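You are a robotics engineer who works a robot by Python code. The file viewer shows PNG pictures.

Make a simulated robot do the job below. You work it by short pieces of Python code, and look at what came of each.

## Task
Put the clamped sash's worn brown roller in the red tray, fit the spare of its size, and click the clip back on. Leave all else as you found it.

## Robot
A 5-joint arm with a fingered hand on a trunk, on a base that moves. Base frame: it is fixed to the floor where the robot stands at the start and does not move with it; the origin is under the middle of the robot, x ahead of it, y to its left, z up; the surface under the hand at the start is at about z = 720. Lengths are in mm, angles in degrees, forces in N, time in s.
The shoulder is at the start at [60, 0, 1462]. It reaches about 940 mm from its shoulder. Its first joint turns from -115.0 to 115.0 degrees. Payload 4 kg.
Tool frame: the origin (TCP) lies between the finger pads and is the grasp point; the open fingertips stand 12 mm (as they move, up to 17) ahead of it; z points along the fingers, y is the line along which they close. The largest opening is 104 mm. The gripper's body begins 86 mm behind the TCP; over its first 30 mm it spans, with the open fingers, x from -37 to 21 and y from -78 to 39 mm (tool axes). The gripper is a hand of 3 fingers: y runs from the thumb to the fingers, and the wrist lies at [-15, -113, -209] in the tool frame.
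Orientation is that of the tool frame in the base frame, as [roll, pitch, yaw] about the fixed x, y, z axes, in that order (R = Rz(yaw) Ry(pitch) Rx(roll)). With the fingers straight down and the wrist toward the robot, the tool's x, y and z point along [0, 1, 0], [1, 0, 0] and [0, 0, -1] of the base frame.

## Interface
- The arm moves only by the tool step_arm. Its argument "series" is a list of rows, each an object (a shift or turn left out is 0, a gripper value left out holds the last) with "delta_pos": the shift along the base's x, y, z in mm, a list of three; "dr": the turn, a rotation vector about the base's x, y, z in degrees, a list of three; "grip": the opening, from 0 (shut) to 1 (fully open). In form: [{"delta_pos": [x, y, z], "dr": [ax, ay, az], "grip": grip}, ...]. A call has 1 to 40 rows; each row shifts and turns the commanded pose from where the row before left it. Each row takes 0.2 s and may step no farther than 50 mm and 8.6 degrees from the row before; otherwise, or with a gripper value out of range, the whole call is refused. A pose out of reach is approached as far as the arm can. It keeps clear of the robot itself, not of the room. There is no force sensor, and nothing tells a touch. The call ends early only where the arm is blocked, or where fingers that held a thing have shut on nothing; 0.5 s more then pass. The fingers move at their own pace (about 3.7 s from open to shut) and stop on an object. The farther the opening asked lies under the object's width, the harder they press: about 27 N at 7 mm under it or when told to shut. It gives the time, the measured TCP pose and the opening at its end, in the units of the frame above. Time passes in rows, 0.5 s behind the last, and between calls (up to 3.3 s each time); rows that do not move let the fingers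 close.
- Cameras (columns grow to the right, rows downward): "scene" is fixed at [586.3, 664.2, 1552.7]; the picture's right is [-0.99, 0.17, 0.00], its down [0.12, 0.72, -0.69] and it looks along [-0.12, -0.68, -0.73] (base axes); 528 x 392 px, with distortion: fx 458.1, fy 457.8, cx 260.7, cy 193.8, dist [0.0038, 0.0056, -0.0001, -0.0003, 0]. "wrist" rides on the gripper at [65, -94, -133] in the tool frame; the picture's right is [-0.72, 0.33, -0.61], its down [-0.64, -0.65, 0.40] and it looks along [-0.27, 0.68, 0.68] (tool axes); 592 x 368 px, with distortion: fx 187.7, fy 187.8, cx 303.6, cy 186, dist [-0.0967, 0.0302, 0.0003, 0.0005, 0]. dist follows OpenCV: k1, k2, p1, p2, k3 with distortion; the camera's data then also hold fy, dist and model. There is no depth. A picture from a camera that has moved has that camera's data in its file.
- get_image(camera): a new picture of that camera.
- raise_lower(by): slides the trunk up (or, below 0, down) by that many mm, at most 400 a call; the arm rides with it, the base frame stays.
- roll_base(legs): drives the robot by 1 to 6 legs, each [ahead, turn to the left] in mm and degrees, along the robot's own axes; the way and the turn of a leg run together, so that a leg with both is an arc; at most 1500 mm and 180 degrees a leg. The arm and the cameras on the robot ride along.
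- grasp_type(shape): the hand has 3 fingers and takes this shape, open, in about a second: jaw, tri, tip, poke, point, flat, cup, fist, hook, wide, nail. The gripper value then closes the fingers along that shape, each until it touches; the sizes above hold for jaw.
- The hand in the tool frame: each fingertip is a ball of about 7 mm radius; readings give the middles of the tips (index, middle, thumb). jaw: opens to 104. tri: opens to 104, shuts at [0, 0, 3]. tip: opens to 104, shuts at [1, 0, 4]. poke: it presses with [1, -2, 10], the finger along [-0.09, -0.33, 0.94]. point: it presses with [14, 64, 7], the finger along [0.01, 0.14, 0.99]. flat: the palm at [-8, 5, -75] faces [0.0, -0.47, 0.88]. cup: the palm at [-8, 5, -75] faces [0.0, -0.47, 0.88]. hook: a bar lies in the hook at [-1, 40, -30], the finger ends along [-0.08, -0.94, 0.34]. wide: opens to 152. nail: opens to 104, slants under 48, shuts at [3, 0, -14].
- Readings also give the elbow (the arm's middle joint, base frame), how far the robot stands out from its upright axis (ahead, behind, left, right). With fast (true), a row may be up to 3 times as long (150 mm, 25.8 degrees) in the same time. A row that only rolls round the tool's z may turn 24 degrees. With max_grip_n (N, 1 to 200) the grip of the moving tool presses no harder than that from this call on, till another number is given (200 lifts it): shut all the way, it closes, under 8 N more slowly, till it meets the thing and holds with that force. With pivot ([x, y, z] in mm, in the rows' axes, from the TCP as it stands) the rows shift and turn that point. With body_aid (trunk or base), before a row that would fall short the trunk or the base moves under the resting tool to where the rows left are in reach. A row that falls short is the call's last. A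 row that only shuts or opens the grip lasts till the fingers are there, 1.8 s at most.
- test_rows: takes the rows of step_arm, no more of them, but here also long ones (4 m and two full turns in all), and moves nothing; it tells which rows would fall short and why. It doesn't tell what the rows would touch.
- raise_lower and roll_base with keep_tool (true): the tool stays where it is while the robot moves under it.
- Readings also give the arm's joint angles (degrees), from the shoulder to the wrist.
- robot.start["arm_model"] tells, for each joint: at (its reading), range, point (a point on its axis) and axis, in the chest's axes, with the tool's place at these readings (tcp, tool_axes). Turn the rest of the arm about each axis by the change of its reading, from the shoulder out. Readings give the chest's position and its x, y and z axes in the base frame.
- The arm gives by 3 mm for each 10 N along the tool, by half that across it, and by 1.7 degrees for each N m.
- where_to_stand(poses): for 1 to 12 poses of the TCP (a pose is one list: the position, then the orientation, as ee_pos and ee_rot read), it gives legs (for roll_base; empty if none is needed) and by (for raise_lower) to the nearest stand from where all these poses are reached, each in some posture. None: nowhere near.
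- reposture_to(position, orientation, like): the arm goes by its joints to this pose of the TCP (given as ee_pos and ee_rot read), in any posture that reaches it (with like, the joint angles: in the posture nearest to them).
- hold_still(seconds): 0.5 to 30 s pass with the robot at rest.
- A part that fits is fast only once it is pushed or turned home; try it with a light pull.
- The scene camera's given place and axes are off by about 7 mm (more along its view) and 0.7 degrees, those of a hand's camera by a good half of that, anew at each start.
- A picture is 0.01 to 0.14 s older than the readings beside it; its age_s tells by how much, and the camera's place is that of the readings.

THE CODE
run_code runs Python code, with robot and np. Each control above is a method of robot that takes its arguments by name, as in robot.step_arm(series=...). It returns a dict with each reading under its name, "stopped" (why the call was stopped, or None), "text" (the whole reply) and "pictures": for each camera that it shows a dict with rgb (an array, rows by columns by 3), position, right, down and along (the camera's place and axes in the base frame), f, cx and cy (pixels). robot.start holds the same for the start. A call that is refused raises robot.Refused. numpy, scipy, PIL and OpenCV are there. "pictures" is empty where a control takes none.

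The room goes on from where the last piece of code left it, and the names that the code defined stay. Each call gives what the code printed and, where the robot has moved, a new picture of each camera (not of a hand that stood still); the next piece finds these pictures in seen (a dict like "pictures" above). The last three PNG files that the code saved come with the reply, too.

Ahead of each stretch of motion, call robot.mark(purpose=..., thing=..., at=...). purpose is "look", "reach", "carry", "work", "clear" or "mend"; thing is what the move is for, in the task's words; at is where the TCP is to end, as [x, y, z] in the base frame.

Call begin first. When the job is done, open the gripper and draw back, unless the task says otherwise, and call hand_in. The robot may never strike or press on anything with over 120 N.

Request:
begin()

```text
The code runs in /workdir/runs/start0.
time: 0.0
ee_pos: [345.3, 24.8, 1021.6]
ee_rot: [152.3, -2.4, 90.6]
gripper_width: 103.4
shape: jaw
fingertips: [[6.3, 58.3, 3.5], [-10.8, 59.2, 4.1], [0.2, -58.6, 1.5]]
joint angles: [-1.7, 93.0, 0.0, 137.4, 0.0, -115.2, 2.7]
elbow: [397.4, 9.6, 1408.4]
trunk travel left (down, up): [-975.0, 15.0]
robot x, y, heading: [-0.7, 2.4, -0.0]
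stands out: [468.0, 286.0, 326.0, 326.0]
chest position: [0.4, 0.4, 1462.5]
chest axes: [[1.0, 0.0, 0.0], [0.0, 1.0, -0.0001], [0.0, 0.0001, 1.0]]
at 0 s; pictures: scene, wrist
```

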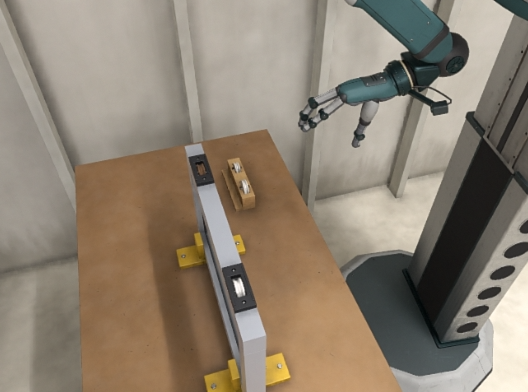

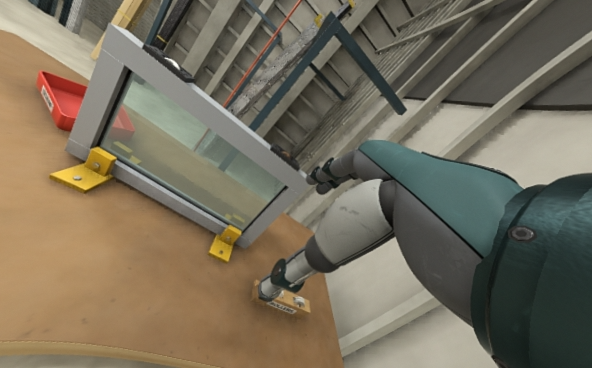

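```python
import cv2, json
from PIL import Image
s=robot.start
print({k:v for k,v in s.items() if k not in('pictures','text')})
for k,p in s['pictures'].items():
    print(k,{a:b for a,b in p.items() if a!='rgb'})
def up(rgb,box,f,name):
    x0,y0,x1,y1=box
    im=cv2.resize(rgb[y0:y1,x0:x1],None,fx=f,fy=f,interpolation=cv2.INTER_CUBIC)
    Image.fromarray(im).save(name)
sc=s['pictures']['scene']['rgb']; wr=s['pictures']['wrist']['rgb']
up(sc,(165,135,285,235),9,'a.png')
up(sc,(190,240,300,340),9,'b.png')
up(wr,(0,0,360,368),3,'c.png')
```

```text
{'stopped': None, 'time': 0.0, 'ee_pos': [345.3, 24.8, 1021.6], 'ee_rot': [152.3, -2.4, 90.6], 'gripper_width': 103.4, 'shape': 'jaw', 'fingertips': [[6.3, 58.3, 3.5], [-10.8, 59.2, 4.1], [0.2, -58.6, 1.5]], 'joint angles': [-1.7, 93.0, 0.0, 137.4, 0.0, -115.2, 2.7], 'elbow': [397.4, 9.6, 1408.4], 'trunk travel left (down, up)': [-975.0, 15.0], 'robot x, y, heading': [-0.7, 2.4, -0.0], 'stands out': [468.0, 286.0, 326.0, 326.0], 'chest position': [0.4, 0.4, 1462.5], 'chest axes': [[1.0, 0.0, 0.0], [0.0, 1.0, -0.0001], [0.0, 0.0001, 1.0]], 'arm_model': {'at': [-1.73, 92.96, 0.0, 137.41, 0.0, -115.17, 2.66], 'range': [[-112.0, 112.0], [-18.0, 155.0], [0.0, 0.0], [2.0, 147.0], [0.0, 0.0], [-115.0, 115.0], [-172.0, 172.0]], 'point': [[60.0, -0.1, -99.9], [60.0, -0.1, 0.1], [161.6, 2.9, -5.2], [396.8, 10.0, -54.8], [333.3, 8.1, -155.9], [147.6, 2.5, -309.8], [210.9, 4.5, -339.6]], 'axis': [[0.0, 0.0001, -1.0], [-0.0301, 0.9995, 0.0001], [0.0, 0.0, 0.0], [-0.0301, 0.9995, 0.0001], [0.0, 0.0, 0.0], [-0.0301, 0.9995, 0.0001], [0.9044, 0.0273, -0.4258]], 'slides': [False, False, False, False, False, False, False], 'tcp': [345.3, 25.2, -441.3], 'tool_axes': [[-0.0103, 0.9991, 0.0421], [0.885, -0.0105, 0.4655], [0.4655, 0.0421, -0.884]]}}
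scene {'position': array([ 586.3,  664.2, 1552.7]), 'right': array([-0.9859,  0.1676,  0.    ]), 'down': array([ 0.1218,  0.7163, -0.6871]), 'along': array([-0.1152, -0.6774, -0.7266]), 'f': 458.1, 'cx': 260.7, 'cy': 193.8, 'fy': 457.8, 'dist': array([ 0.0038,  0.0056, -0.0001, -0.0003,  0.    ]), 'model': 'radial', 'age_s': 0.132}
wrist {'position': array([ 199.6,   84.8, 1097.4]), 'right': array([ 0.0116, -0.7475,  0.6642]), 'down': array([-0.3818, -0.6172, -0.6879]), 'along': array([ 0.9241, -0.2456, -0.2926]), 'f': 187.7, 'cx': 303.6, 'cy': 186.0, 'fy': 187.8, 'dist': array([-0.0967,  0.0302,  0.0003,  0.0005,  0.    ]), 'model': 'radial', 'age_s': 0.136}
at 0 s; pictures: a.png, b.png, c.png
```

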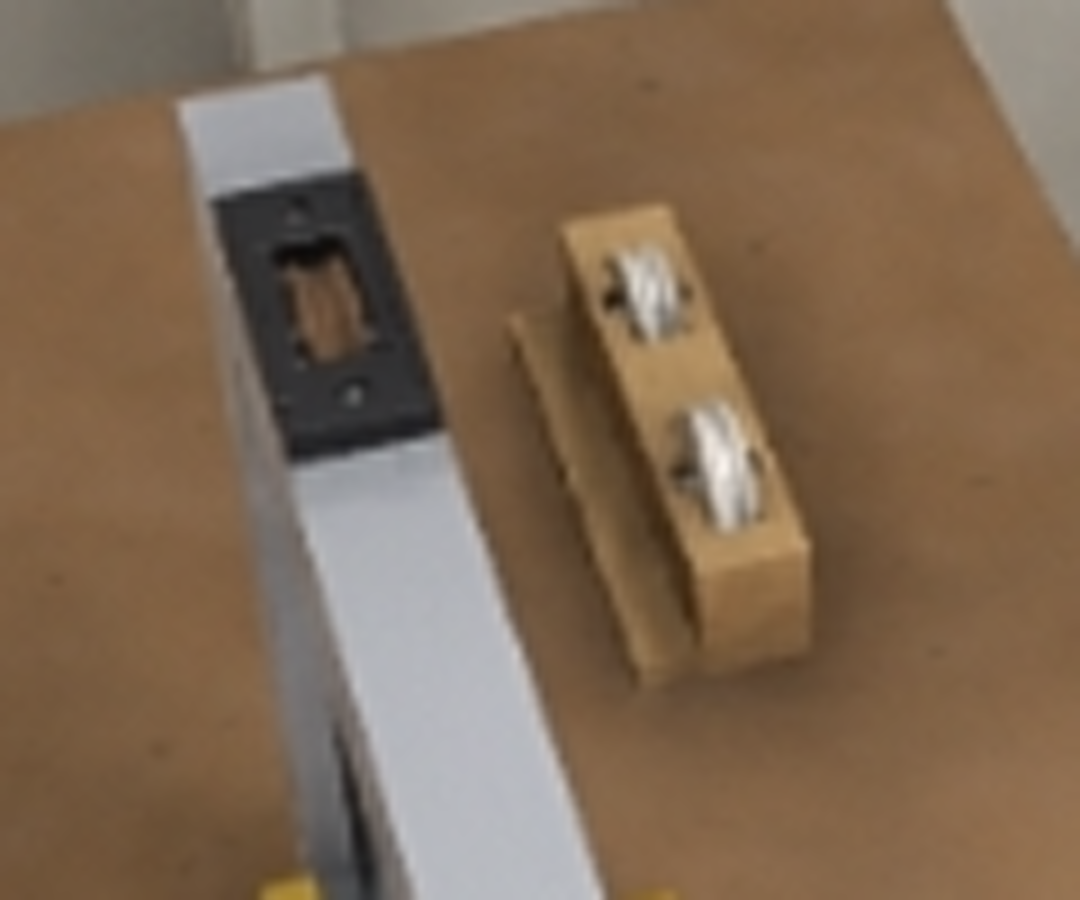

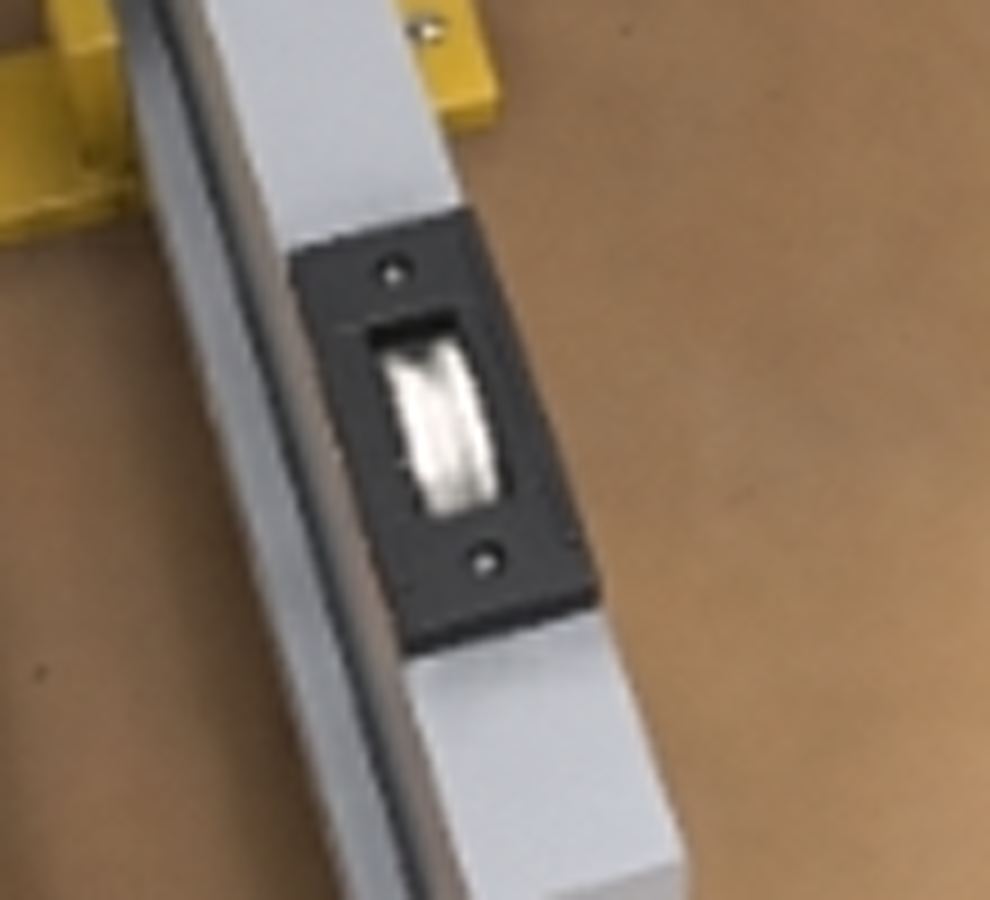

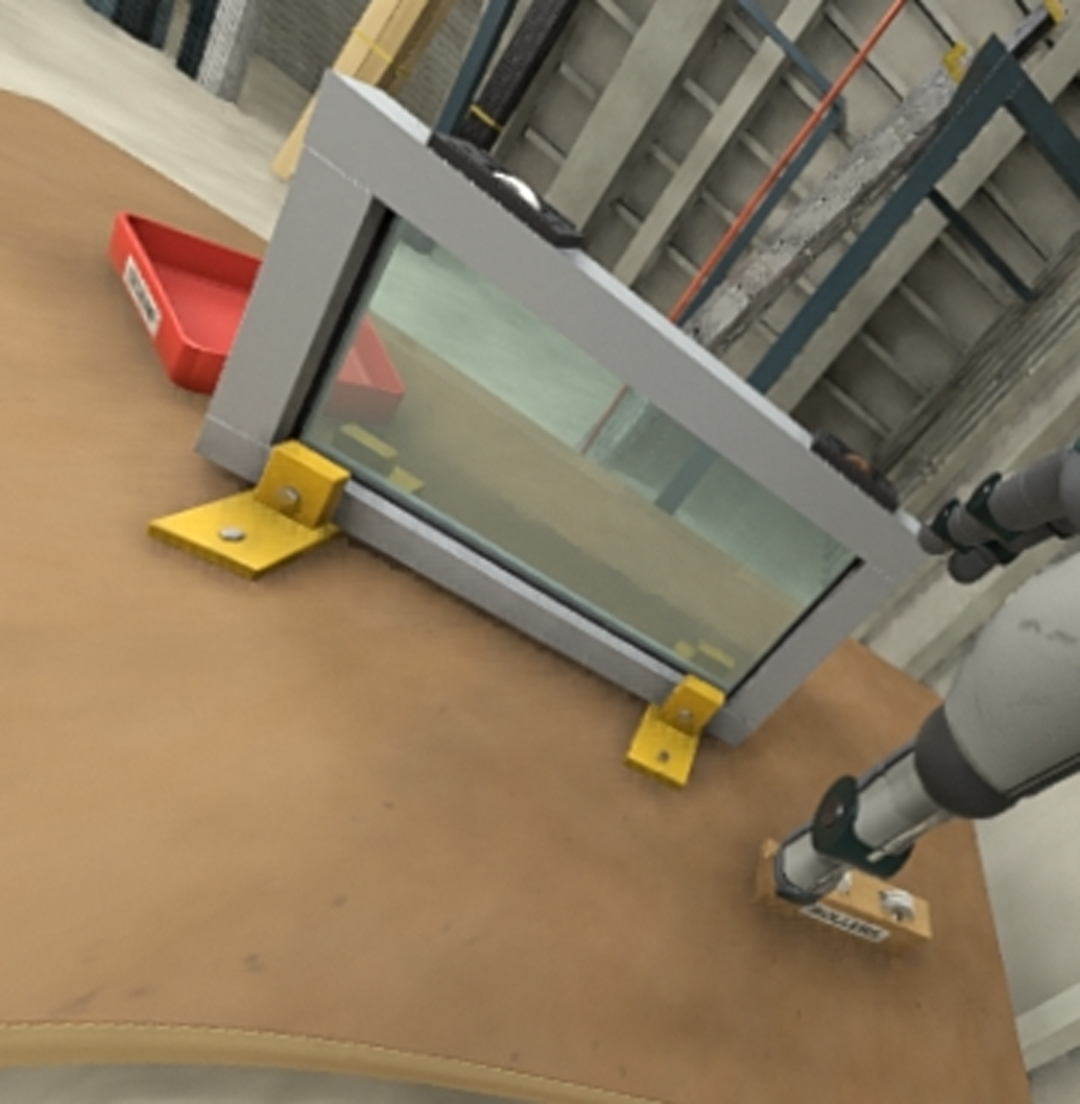

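```python
from scipy.spatial.transform import Rotation as Rot
def Kof(p): return np.array([[p['f'],0,p['cx']],[0,p['fy'],p['cy']],[0,0,1.]])
def Rof(p):
    M=np.array([p['right'],p['down'],p['along']],float).T
    u,_,vt=np.linalg.svd(M); return u@vt
def ray(p,uv):
    n=cv2.undistortPointsIter(np.array([[uv]],float),Kof(p),np.array(p['dist'],float),None,None,(cv2.TERM_CRITERIA_COUNT|cv2.TERM_CRITERIA_EPS,100,1e-9))[0,0]
    d=Rof(p)@np.array([n[0],n[1],1.]); return np.array(p['position'],float),d/np.linalg.norm(d)
def proj(p,X):
    X=np.atleast_2d(np.array(X,float)); Xc=(X-np.array(p['position']))@Rof(p)
    return cv2.projectPoints(Xc,np.zeros(3),np.zeros(3),Kof(p),np.array(p['dist'],float))[0][:,0]
def onz(p,uv,z):
    o,d=ray(p,uv); return o+d*(z-o[2])/d[2]
def tri(*obs):
    A=np.zeros((3,3));b=np.zeros(3);rs=[]
    for p,uv in obs:
        o,d=ray(p,uv);M=np.eye(3)-np.outer(d,d);A+=M;b+=M@o;rs.append((o,M))
    X=np.linalg.solve(A,b); return X.round(1),[round(float(np.linalg.norm(M@(X-o))),1) for o,M in rs]
S0=s['pictures']['scene'];W0=s['pictures']['wrist']
def U(box,f): return lambda x,y:(box[0]+(x+.5)/f-.5,box[1]+(y+.5)/f-.5)
a=U((165,135),9);b=U((190,240),9);c=U((0,0),3)
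up(wr,(255,130,335,200),12,'a.png')
up(wr,(95,15,215,105),9,'b.png')
up(wr,(240,265,330,335),12,'c.png')
print('near end top corner robot side',tri((S0,b(686,862)),(W0,c(331,72))))
print('clip1 near, robot side',tri((S0,b(600,580)),(W0,c(436,131))))
print('clip1 far, robot side',tri((S0,b(471,208)),(W0,c(556,236))))
print('clip2 near, robot side',tri((S0,a(440,408)),(W0,c(815,434))))
print('clip2 far, robot side',tri((S0,a(362,171)),(W0,c(893,500))))
print('small spare',tri((S0,a(648,280)),(W0,c(897,900))))
print('screw far',tri((S0,b(425,30)),(W0,c(663,756))))
print('screw near',tri((S0,(279,366)),(W0,c(232,535))))
for q in [(120,212),(183,345),(178,384),(108,255),(405,392),(385,420)]: print(q,onz(W0,c(*q),720).round(),onz(W0,c(*q),750).round())
```

```text
near end top corner robot side (array([534.4, 392.9, 993.7]), [1.1, 1.1])
clip1 near, robot side (array([ 540.5,  350.6, 1003.5]), [1.9, 1.9])
clip1 far, robot side (array([549.3, 278.8, 999.5]), [1.1, 1.1])
clip2 near, robot side (array([573.6,  96.2, 999.7]), [4.7, 4.7])
clip2 far, robot side (array([582. ,  25.4, 998.3]), [3.7, 3.7])
small spare (array([ 505.1, -185.4,  762.7]), [4.6, 4.6])
screw far (array([536.1,  32.8, 730. ]), [4.4, 4.4])
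screw near (array([496.4, 330.1, 734.3]), [0.8, 0.8])
(120, 212) [725. 658. 720.] [683. 613. 750.]
(183, 345) [628. 508. 720.] [594. 474. 750.]
(178, 384) [592. 468. 720.] [561. 438. 750.]
(108, 255) [671. 600. 720.] [633. 559. 750.]
(405, 392) [745. 440. 720.] [702. 412. 750.]
(385, 420) [691. 410. 720.] [652. 384. 750.]
at 0 s; pictures: a.png, b.png, c.png
```

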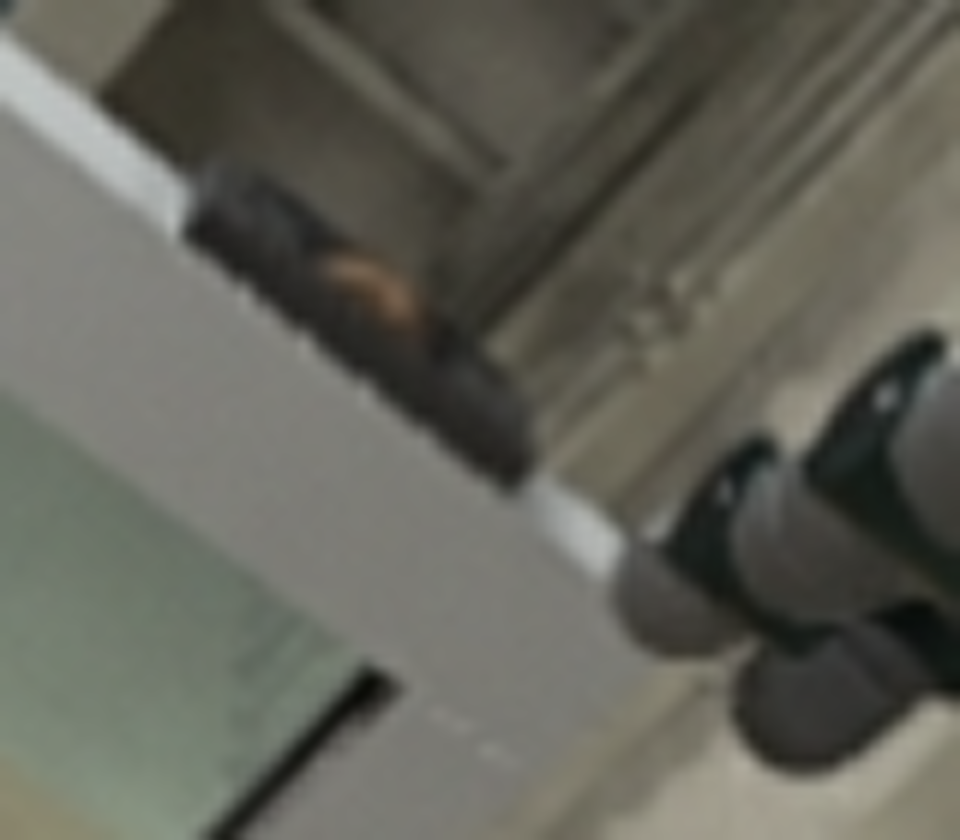

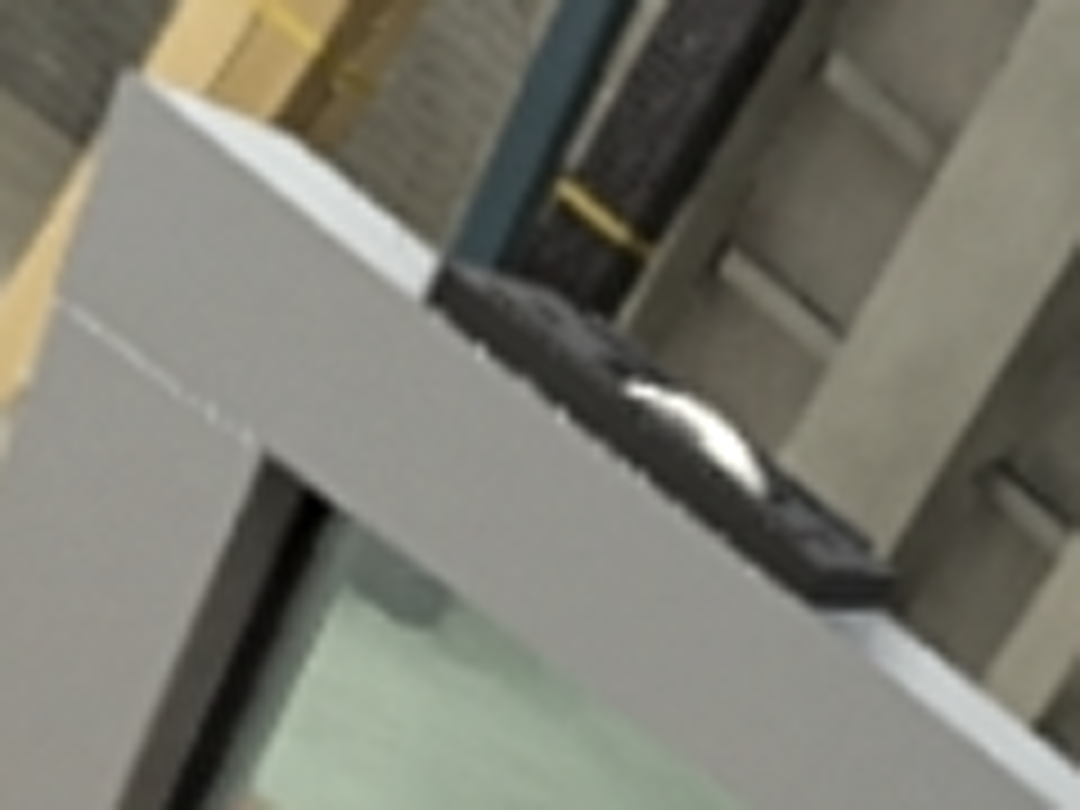

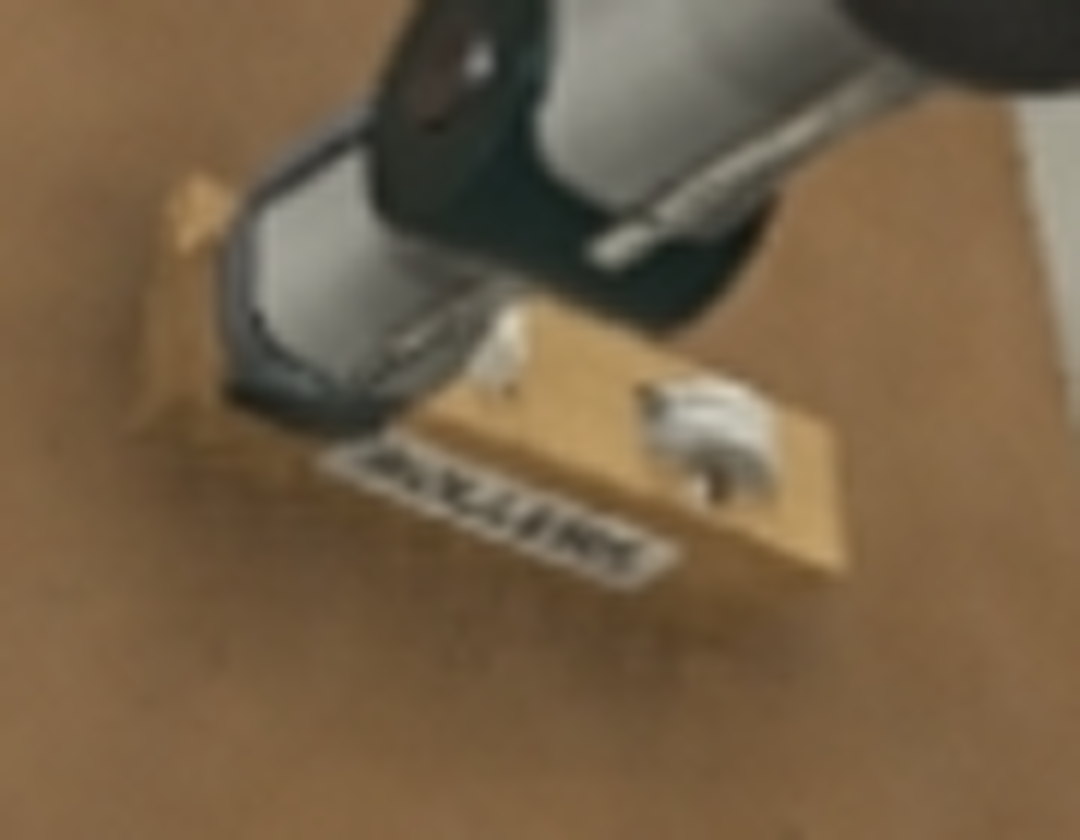

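```python
def rect(p,c0,ex,ey,half=(60,60),sc=8,name=None,grid=10):
    # picture right = ex, picture up = ey
    c0=np.array(c0,float);ex=np.array(ex,float);ey=np.array(ey,float)
    xs=np.arange(-half[0]*sc,half[0]*sc+1)/sc; ys=np.arange(half[1]*sc,-half[1]*sc-1,-1)/sc
    XX,YY=np.meshgrid(xs,ys);P=c0+XX[...,None]*ex+YY[...,None]*ey
    Xc=(P-np.array(p['position']))@Rof(p);x=Xc[...,0]/Xc[...,2];y=Xc[...,1]/Xc[...,2]
    k1,k2,p1,p2,k3=p['dist'];r2=x*x+y*y;g=1+k1*r2+k2*r2*r2+k3*r2**3
    u=p['f']*(x*g+2*p1*x*y+p2*(r2+2*x*x))+p['cx'];v=p['fy']*(y*g+p1*(r2+2*y*y)+2*p2*x*y)+p['cy']
    im=cv2.remap(p['rgb'],u.astype('f4'),v.astype('f4'),cv2.INTER_CUBIC)
    if grid:
        for gx in range(-(half[0]//grid)*grid,half[0]+1,grid):
            for gy in range(-(half[1]//grid)*grid,half[1]+1,grid):
                cv2.circle(im,(int((gx+half[0])*sc),int((half[1]-gy)*sc)),3 if gx==gy==0 else 1,(0,255,0) if (gx==0 or gy==0) else (0,200,255),-1)
    if name: Image.fromarray(im).save(name)
    return im
for n,q in dict(a=(210,198),b=(362,171),c=(440,408),d=(287,440)).items(): print('clip2',n,onz(S0,a(*q),1000).round(1))
for n,q in dict(a=(287,256),b=(471,208),c=(600,580),d=(405,634)).items(): print('clip1',n,onz(S0,b(*q),1000).round(1))
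for n,q in dict(a=(562,222),b=(669,204),c=(809,545),d=(697,568)).items(): print('block',n,onz(S0,a(*q),757).round(1))
print(onz(S0,a(807,652),720),onz(S0,a(703,676),720),onz(S0,a(643,688),720),onz(S0,a(508,320),724))
rect(S0,(593,63,1000),(0,-1,0),(1,0,0),(60,35),8,'a.png')
rect(S0,(560,316,1000),(0,-1,0),(1,0,0),(60,35),8,'b.png')
rect(S0,(505,-145,760),(0,-1,0),(1,0,0),(90,45),6,'c.png');
```

```text
clip2 a [ 612.3   36.  1000. ]
clip2 b [ 581.7   33.  1000. ]
clip2 c [ 572.8  103.1 1000. ]
clip2 d [ 602.1  106.8 1000. ]
clip1 a [ 579.1  284.5 1000. ]
clip1 b [ 548.8  280.3 1000. ]
clip1 c [ 539.1  350.3 1000. ]
clip1 d [ 569.1  354.3 1000. ]
block a [ 525.1 -213.   757. ]
block b [ 493.9 -215.5  757. ]
block c [475.6 -75.9 757. ]
block d [506.  -72.6 757. ]
[477.27691681 -71.11178857 720.        ] [506.23996633 -67.25225004 720.        ] [522.72208415 -65.69790813 720.        ] [ 543.06803212 -209.99276542  724.        ]
at 0 s; pictures: a.png, b.png, c.png
```

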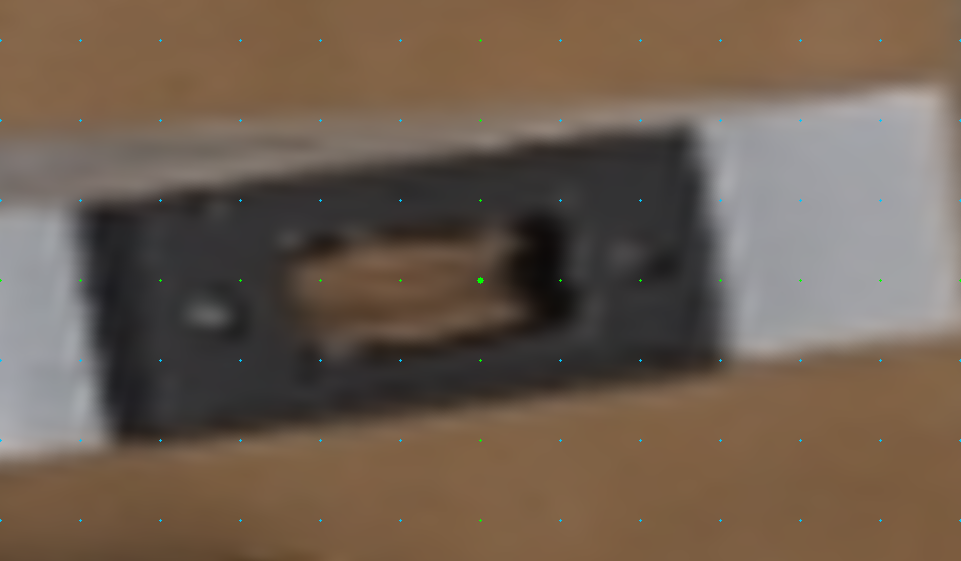

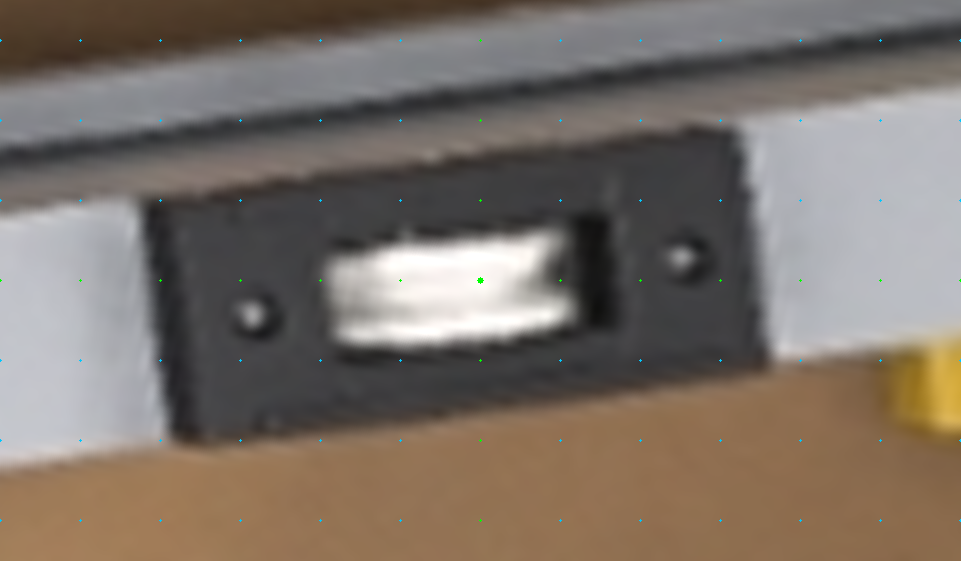

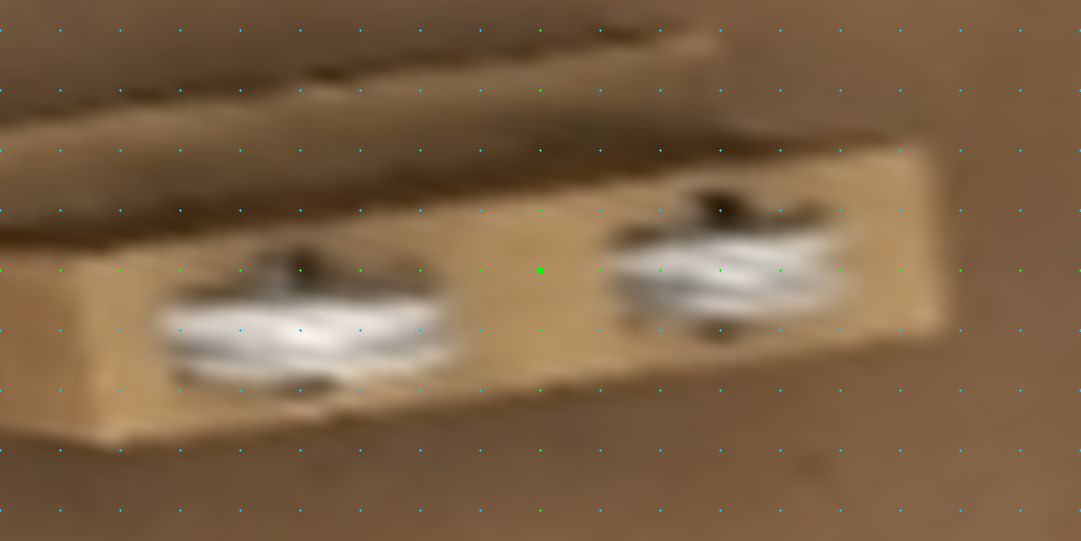

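```python
from scipy.optimize import brentq, least_squares
AM=s['arm_model']
Rt0=np.array(AM['tool_axes']).T; u_,_,v_=np.linalg.svd(Rt0); Rt0=u_@v_
A_T=Rt0.T@np.array(AM['axis'][6]); W_T=Rt0.T@(np.array(AM['point'][5])-np.array(AM['tcp']))
print(A_T,W_T)
R0=np.array([[0,1,0],[1,0,0],[0,0,-1.]]).T
def Rypt(yaw,pitch,tilt): return Rot.from_euler('ZYX',[yaw,-pitch,tilt],degrees=True).as_matrix()@R0
def ypt(R):
    e=Rot.from_matrix(R@R0.T).as_euler('ZYX',degrees=True); return np.array([e[0],-e[1],e[2]])
def Rr(r): return Rot.from_euler('xyz',r['ee_rot'],degrees=True).as_matrix()
def shoulder(r): return np.array(r['chest position'])+60*np.array(r['chest axes'][0])
def fk(r):
    q=np.array(r['joint angles'])-np.array(AM['at']);p=np.array(AM['tcp']);R=Rt0.copy()
    for i in range(6,-1,-1):
        ax=np.array(AM['axis'][i])
        if not ax.any(): continue
        M=Rot.from_rotvec(ax/np.linalg.norm(ax)*np.radians(q[i])).as_matrix();o=np.array(AM['point'][i])
        p=o+M@(p-o);R=M@R
    C=np.array(r['chest axes']).T
    return np.array(r['chest position'])+C@p,C@R
def cons(p,R,sh):
    w=p+R@W_T-sh;a_=R@A_T
    return (w[0]*a_[1]-w[1]*a_[0])/np.hypot(w[0],w[1])
def yaw_for(p,pitch,tilt,sh):
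    g=np.degrees(np.arctan2(p[1]-sh[1],p[0]-sh[0]))
    return brentq(lambda y:cons(np.array(p,float),Rypt(y,pitch,tilt),sh),g-60,g+60)
def tilt_for(p,yaw,pitch,sh): return brentq(lambda t:cons(np.array(p,float),Rypt(yaw,pitch,t),sh),-70,70)
class St: pass
st=St(); st.r=s; st.p=np.array(s['ee_pos']); st.R=Rr(s); st.sh=np.array([60.,0,1462]); st.g=1.0
LOG=[]
def plan(wps):
    # wps: (pos,pitch,tilt,n rows,grip or None); yaw follows from the arm's plane
    rows=[];p=st.p.copy();R=st.R.copy();g=st.g
    for pos,pitch,tilt,n,gr in wps:
        p0=p.copy();e0=ypt(R);pos=np.array(pos,float)
        for i in range(1,n+1):
            t=i/n;pn=p0+(pos-p0)*t;pi=e0[1]+(pitch-e0[1])*t;ti=e0[2]+(tilt-e0[2])*t
            Rn=Rypt(yaw_for(pn,pi,ti,st.sh),pi,ti)
            row={'delta_pos':[float(x) for x in pn-p],'dr':[float(x) for x in Rot.from_matrix(Rn@R.T).as_rotvec(degrees=True)]}
            if gr is not None: row['grip']=float(gr);g=gr
            rows.append(row);p=pn;R=Rn
    return rows,p,R,g
def tips(r): return np.array(r['ee_pos'])+np.array(r['fingertips'])@Rr(r).T
def rep(r):
    st.r=r;LOG.append(r)
    print('#',len(LOG)-1,'stopped',r['stopped'],'t',r['time'],'pos',r['ee_pos'],'ypt',ypt(Rr(r)).round(2),'w',r['gripper_width'])
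    print('  cmd',st.p.round(1),ypt(st.R).round(2),'fk',fk(r)[0].round(1),'tips',r['fingertips'],'q',r['joint angles'],'chest',r['chest position'],r['robot x, y, heading'])
def go(wps,**kw):
    rows,p,R,g=plan(wps)
    r=robot.step_arm(series=rows,**kw);st.p,st.R,st.g=p,R,g;r['cmd']=(p.copy(),R.copy());rep(r);return r
print(ypt(st.R),tilt_for((592,67,1004),7.4,0,st.sh))
rows,_,_,_=plan([((420,36,1062),18,0,3,0.5),((530,55,1070),0,0,4,0.5),((592,67,1040),0,-1.2,3,None),((592,67,1004),0,-1.2,3,None)])
print(robot.test_rows(series=rows)['text'])
for q in [(268,130),(402,392),(76,166)]: print(onz(S0,q,720).round())
print(s['text'])
```

```text
[1.60995949e-05 6.01880413e-01 7.98580152e-01] [ -15.10165173 -113.5090636  -209.23781349]
[-0.65945684 27.67361708  2.71022207] -1.2788451659557947
every row is in reach
fingertips at the last pose, as now bent (base frame): [[649.0, 81.0, 1001.0], [652.0, 64.0, 1000.0], [534.0, 60.0, 1001.0]]
[ 391. -358.  720.]
[288. 407. 720.]
[ 920. -294.  720.]
time: 0.0
ee_pos: [345.3, 24.8, 1021.6]
ee_rot: [152.3, -2.4, 90.6]
gripper_width: 103.4
shape: jaw
fingertips: [[6.3, 58.3, 3.5], [-10.8, 59.2, 4.1], [0.2, -58.6, 1.5]]
joint angles: [-1.7, 93.0, 0.0, 137.4, 0.0, -115.2, 2.7]
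elbow: [397.4, 9.6, 1408.4]
trunk travel left (down, up): [-975.0, 15.0]
robot x, y, heading: [-0.7, 2.4, -0.0]
stands out: [468.0, 286.0, 326.0, 326.0]
chest position: [0.4, 0.4, 1462.5]
chest axes: [[1.0, 0.0, 0.0], [0.0, 1.0, -0.0001], [0.0, 0.0001, 1.0]]
at 0 s; pictures: scene, wrist
```

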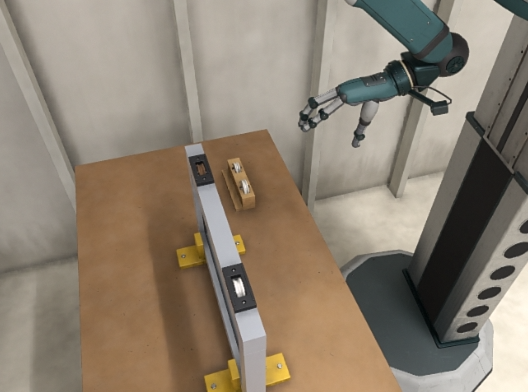

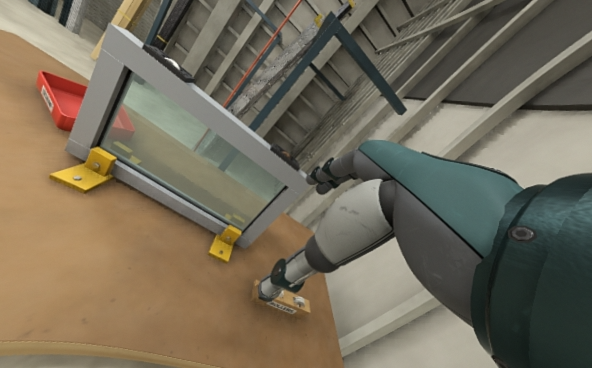

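```python
robot.mark(purpose='reach',thing='clip over the worn brown roller',at=[592,67,1004])
r1=go([((410,35,1056),19,0,3,0.5),((520,55,1062),0,-1.2,4,0.5)])
print(r1['pictures'].keys(), r1['stands out'])
```

```text
# 0 stopped None t 2.0 pos [520.5, 56.1, 1062.1] ypt [ 6.6 -0.2 -1.1] w 51.1
  cmd [ 520.   55. 1062.] [ 6.69 -0.   -1.2 ] fk [ 521.    56.1 1061.4] tips [[6.1, 33.1, 3.6], [-11.5, 33.2, 3.9], [-0.8, -33.1, 3.0]] q [-5.2, 55.5, 0.0, 122.4, 0.0, -34.8, -1.8] chest [0.1, 0.3, 1462.6] [-0.7, 2.4, -0.0]
dict_keys([]) [589.0, 286.0, 326.0, 326.0]
at 2 s; pictures: scene, wrist
```

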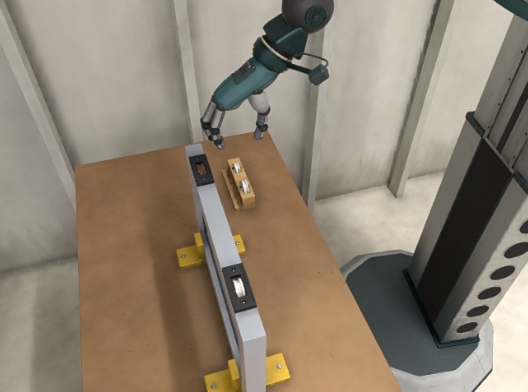

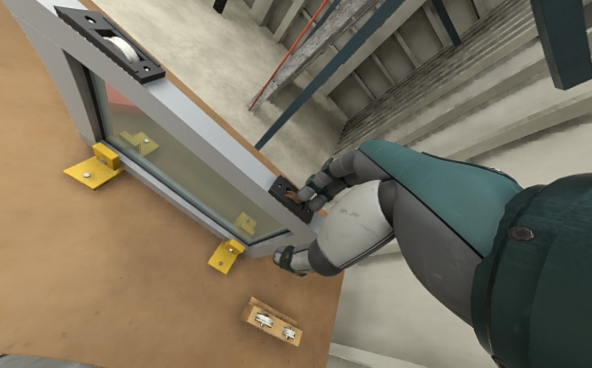

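```python
S1=seen['scene'];W1=seen['wrist']
print({k:v for k,v in W1.items() if k!='rgb'})
def zoom(p,box,f,name,pts=None,circ=None,lines=None,gam=1.0):
    x0,y0,x1,y1=box
    im=cv2.resize(p['rgb'][y0:y1,x0:x1],None,fx=f,fy=f,interpolation=cv2.INTER_CUBIC)
    if gam!=1: im=(255*(im/255.)**gam).astype('u1')
    T=lambda uv:(int(round((uv[0]-x0+.5)*f-.5)),int(round((uv[1]-y0+.5)*f-.5)))
    if pts is not None:
        for uv in proj(p,pts): cv2.circle(im,T(uv),2,(255,0,0),-1)
    if circ is not None:
        for X,rad in circ:
            d=np.array(X)-p['position'];d/=np.linalg.norm(d);e1=np.cross(d,[0,0,1]);e1/=np.linalg.norm(e1);e2=np.cross(d,e1)
            t=np.linspace(0,2*np.pi,25)[:,None]
            for uv in proj(p,X+rad*(np.cos(t)*e1+np.sin(t)*e2)): cv2.circle(im,T(uv),1,(0,255,0),-1)
    if lines is not None:
        for L in lines:
            uv=proj(p,L)
            for i in range(len(uv)-1): cv2.line(im,T(uv[i]),T(uv[i+1]),(0,255,255),1)
    if name: Image.fromarray(im).save(name)
    return im
zoom(W1,(255,160,355,285),8,'a.png',circ=[(t,7) for t in tips(r1)],gam=.7)
zoom(W1,(40,0,180,100),8,'b.png',gam=.7)
zoom(W1,(230,285,315,355),12,'c.png');
```

```text
{'position': array([ 420.1,  110.9, 1194.1]), 'right': array([ 0.4063, -0.665 ,  0.6267]), 'down': array([-0.5741, -0.7193, -0.3911]), 'along': array([ 0.7108, -0.2008, -0.674 ]), 'f': 187.7, 'cx': 303.6, 'cy': 186.0, 'fy': 187.8, 'dist': array([-0.0967,  0.0302,  0.0003,  0.0005,  0.    ]), 'model': 'radial', 'age_s': 0.128}
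at 2 s; pictures: a.png, b.png, c.png
```

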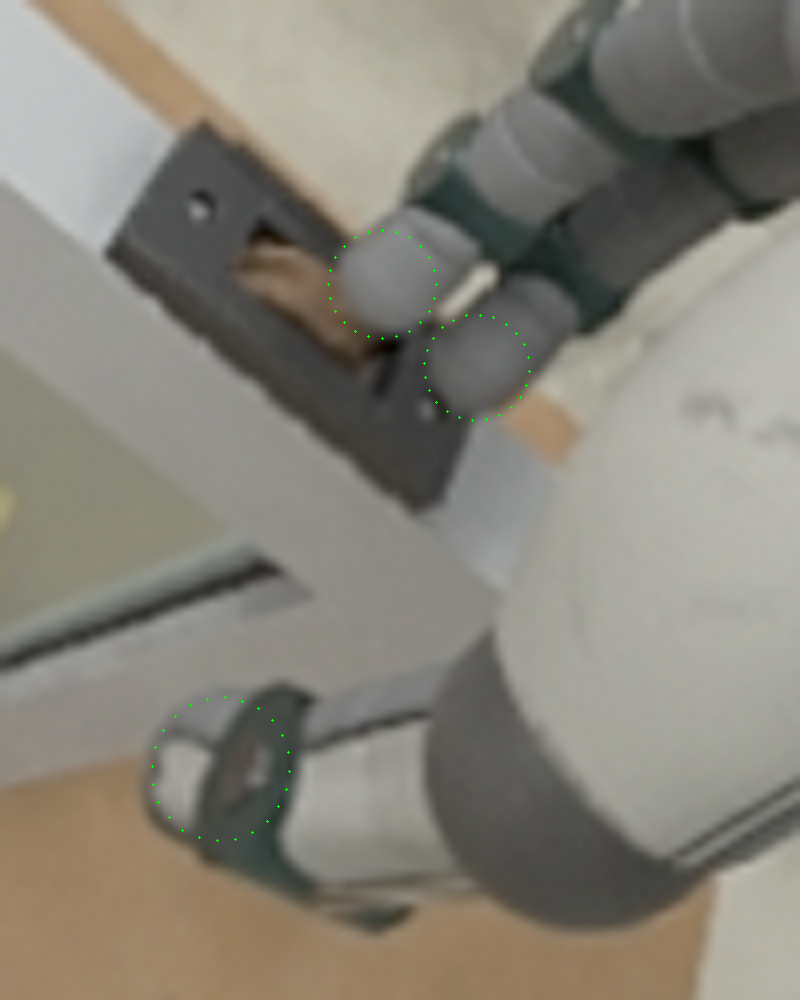

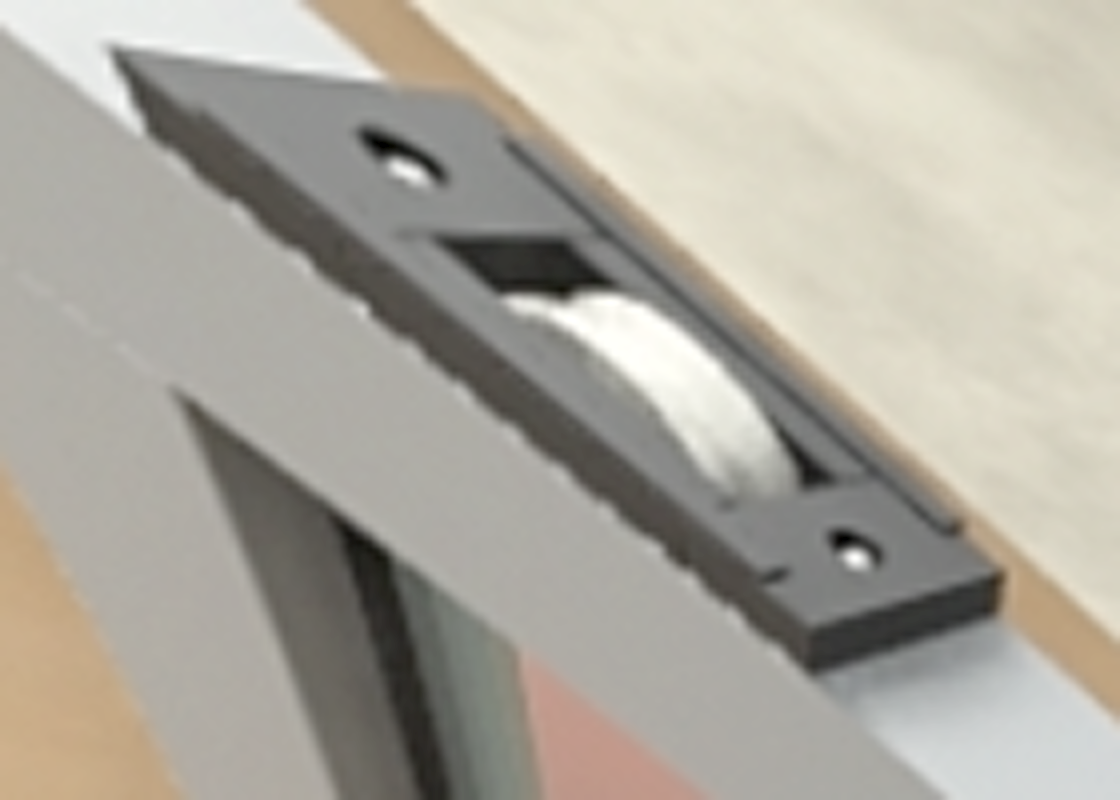

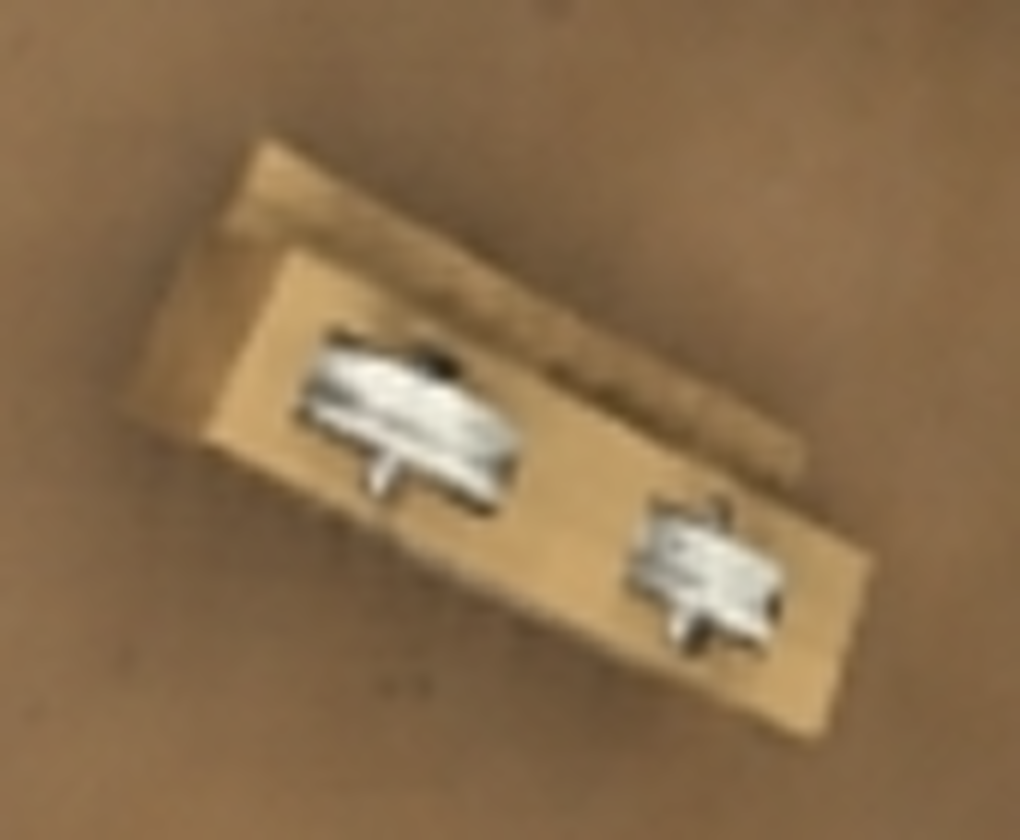

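```python
a1=U((255,160),8);b1=U((40,0),8);c1=U((230,285),12)
a0=U((255,130),12);b0=U((95,15),9);c0=U((240,265),12)
print(tri((W1,a1(108,245)),(W0,a0(190,205))), tri((W1,a1(108,245)),(S0,a(440,408))))
print(tri((W1,a1(440,500)),(W0,a0(532,465))), tri((W1,a1(440,500)),(S0,a(362,171))))
print(tri((W1,b1(812,632)),(W0,b0(828,578))), tri((W1,b1(812,632)),(S0,b(471,208))))
print(tri((W1,b1(108,46)),(W0,b0(444,262))), tri((W1,b1(108,46)),(S0,b(600,580))))
r2=go([((570,63,1054),0,-1.2,2,None),((592,67,1030),0,-1.2,2,None)])
```

```text
(array([570.7,  90.2, 999.3]), [1.3, 1.3]) (array([574.5,  89.8, 990.4]), [3.1, 3.1])
(array([ 582.6,   16.4, 1000.3]), [1.2, 1.2]) (array([584.2,  16.3, 992.1]), [5.7, 5.7])
(array([ 549.9,  275.4, 1001.1]), [0.1, 0.1]) (array([550.1, 278. , 998.2]), [1.7, 1.7])
(array([ 540.1,  349. , 1002.9]), [0.2, 0.2]) (array([ 540. ,  350.7, 1001.5]), [1.0, 1.0])
# 1 stopped None t 3.2 pos [592.5, 68.5, 1028.6] ypt [ 7.1 -0.2 -1. ] w 51.8
  cmd [ 592.   67. 1030.] [ 7.29  0.   -1.2 ] fk [ 592.9   68.4 1029.4] tips [[6.1, 33.1, 3.6], [-10.8, 33.2, 3.4], [-0.8, -33.1, 3.0]] q [-5.8, 63.5, 0.0, 105.7, 0.0, -26.1, -1.7] chest [0.8, 0.5, 1462.6] [-0.7, 2.4, -0.0]
at 3 s; pictures: scene, wrist
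```

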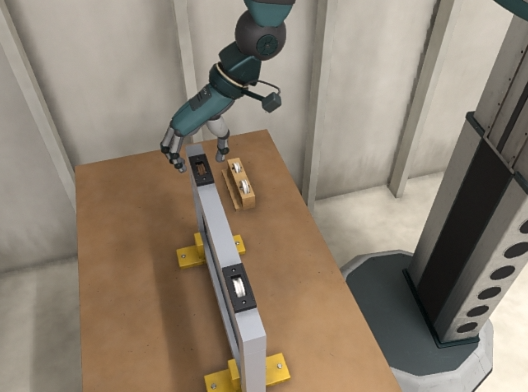

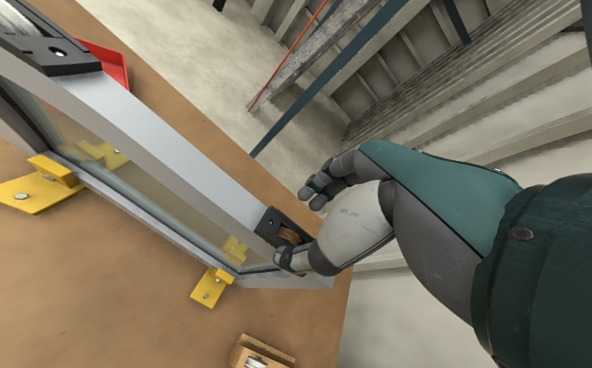

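```python
S2=seen['scene'];W2=seen['wrist']
zoom(W2,(240,175,340,285),9,'a.png',circ=[(t,7) for t in tips(r2)],gam=.7)
zoom(W2,(0,0,140,100),8,'b.png',gam=.7)
zoom(S2,(150,125,240,195),12,'c.png',circ=[(t,7) for t in tips(r2)],gam=.7);
```

```text
at 3 s; pictures: a.png, b.png, c.png
```

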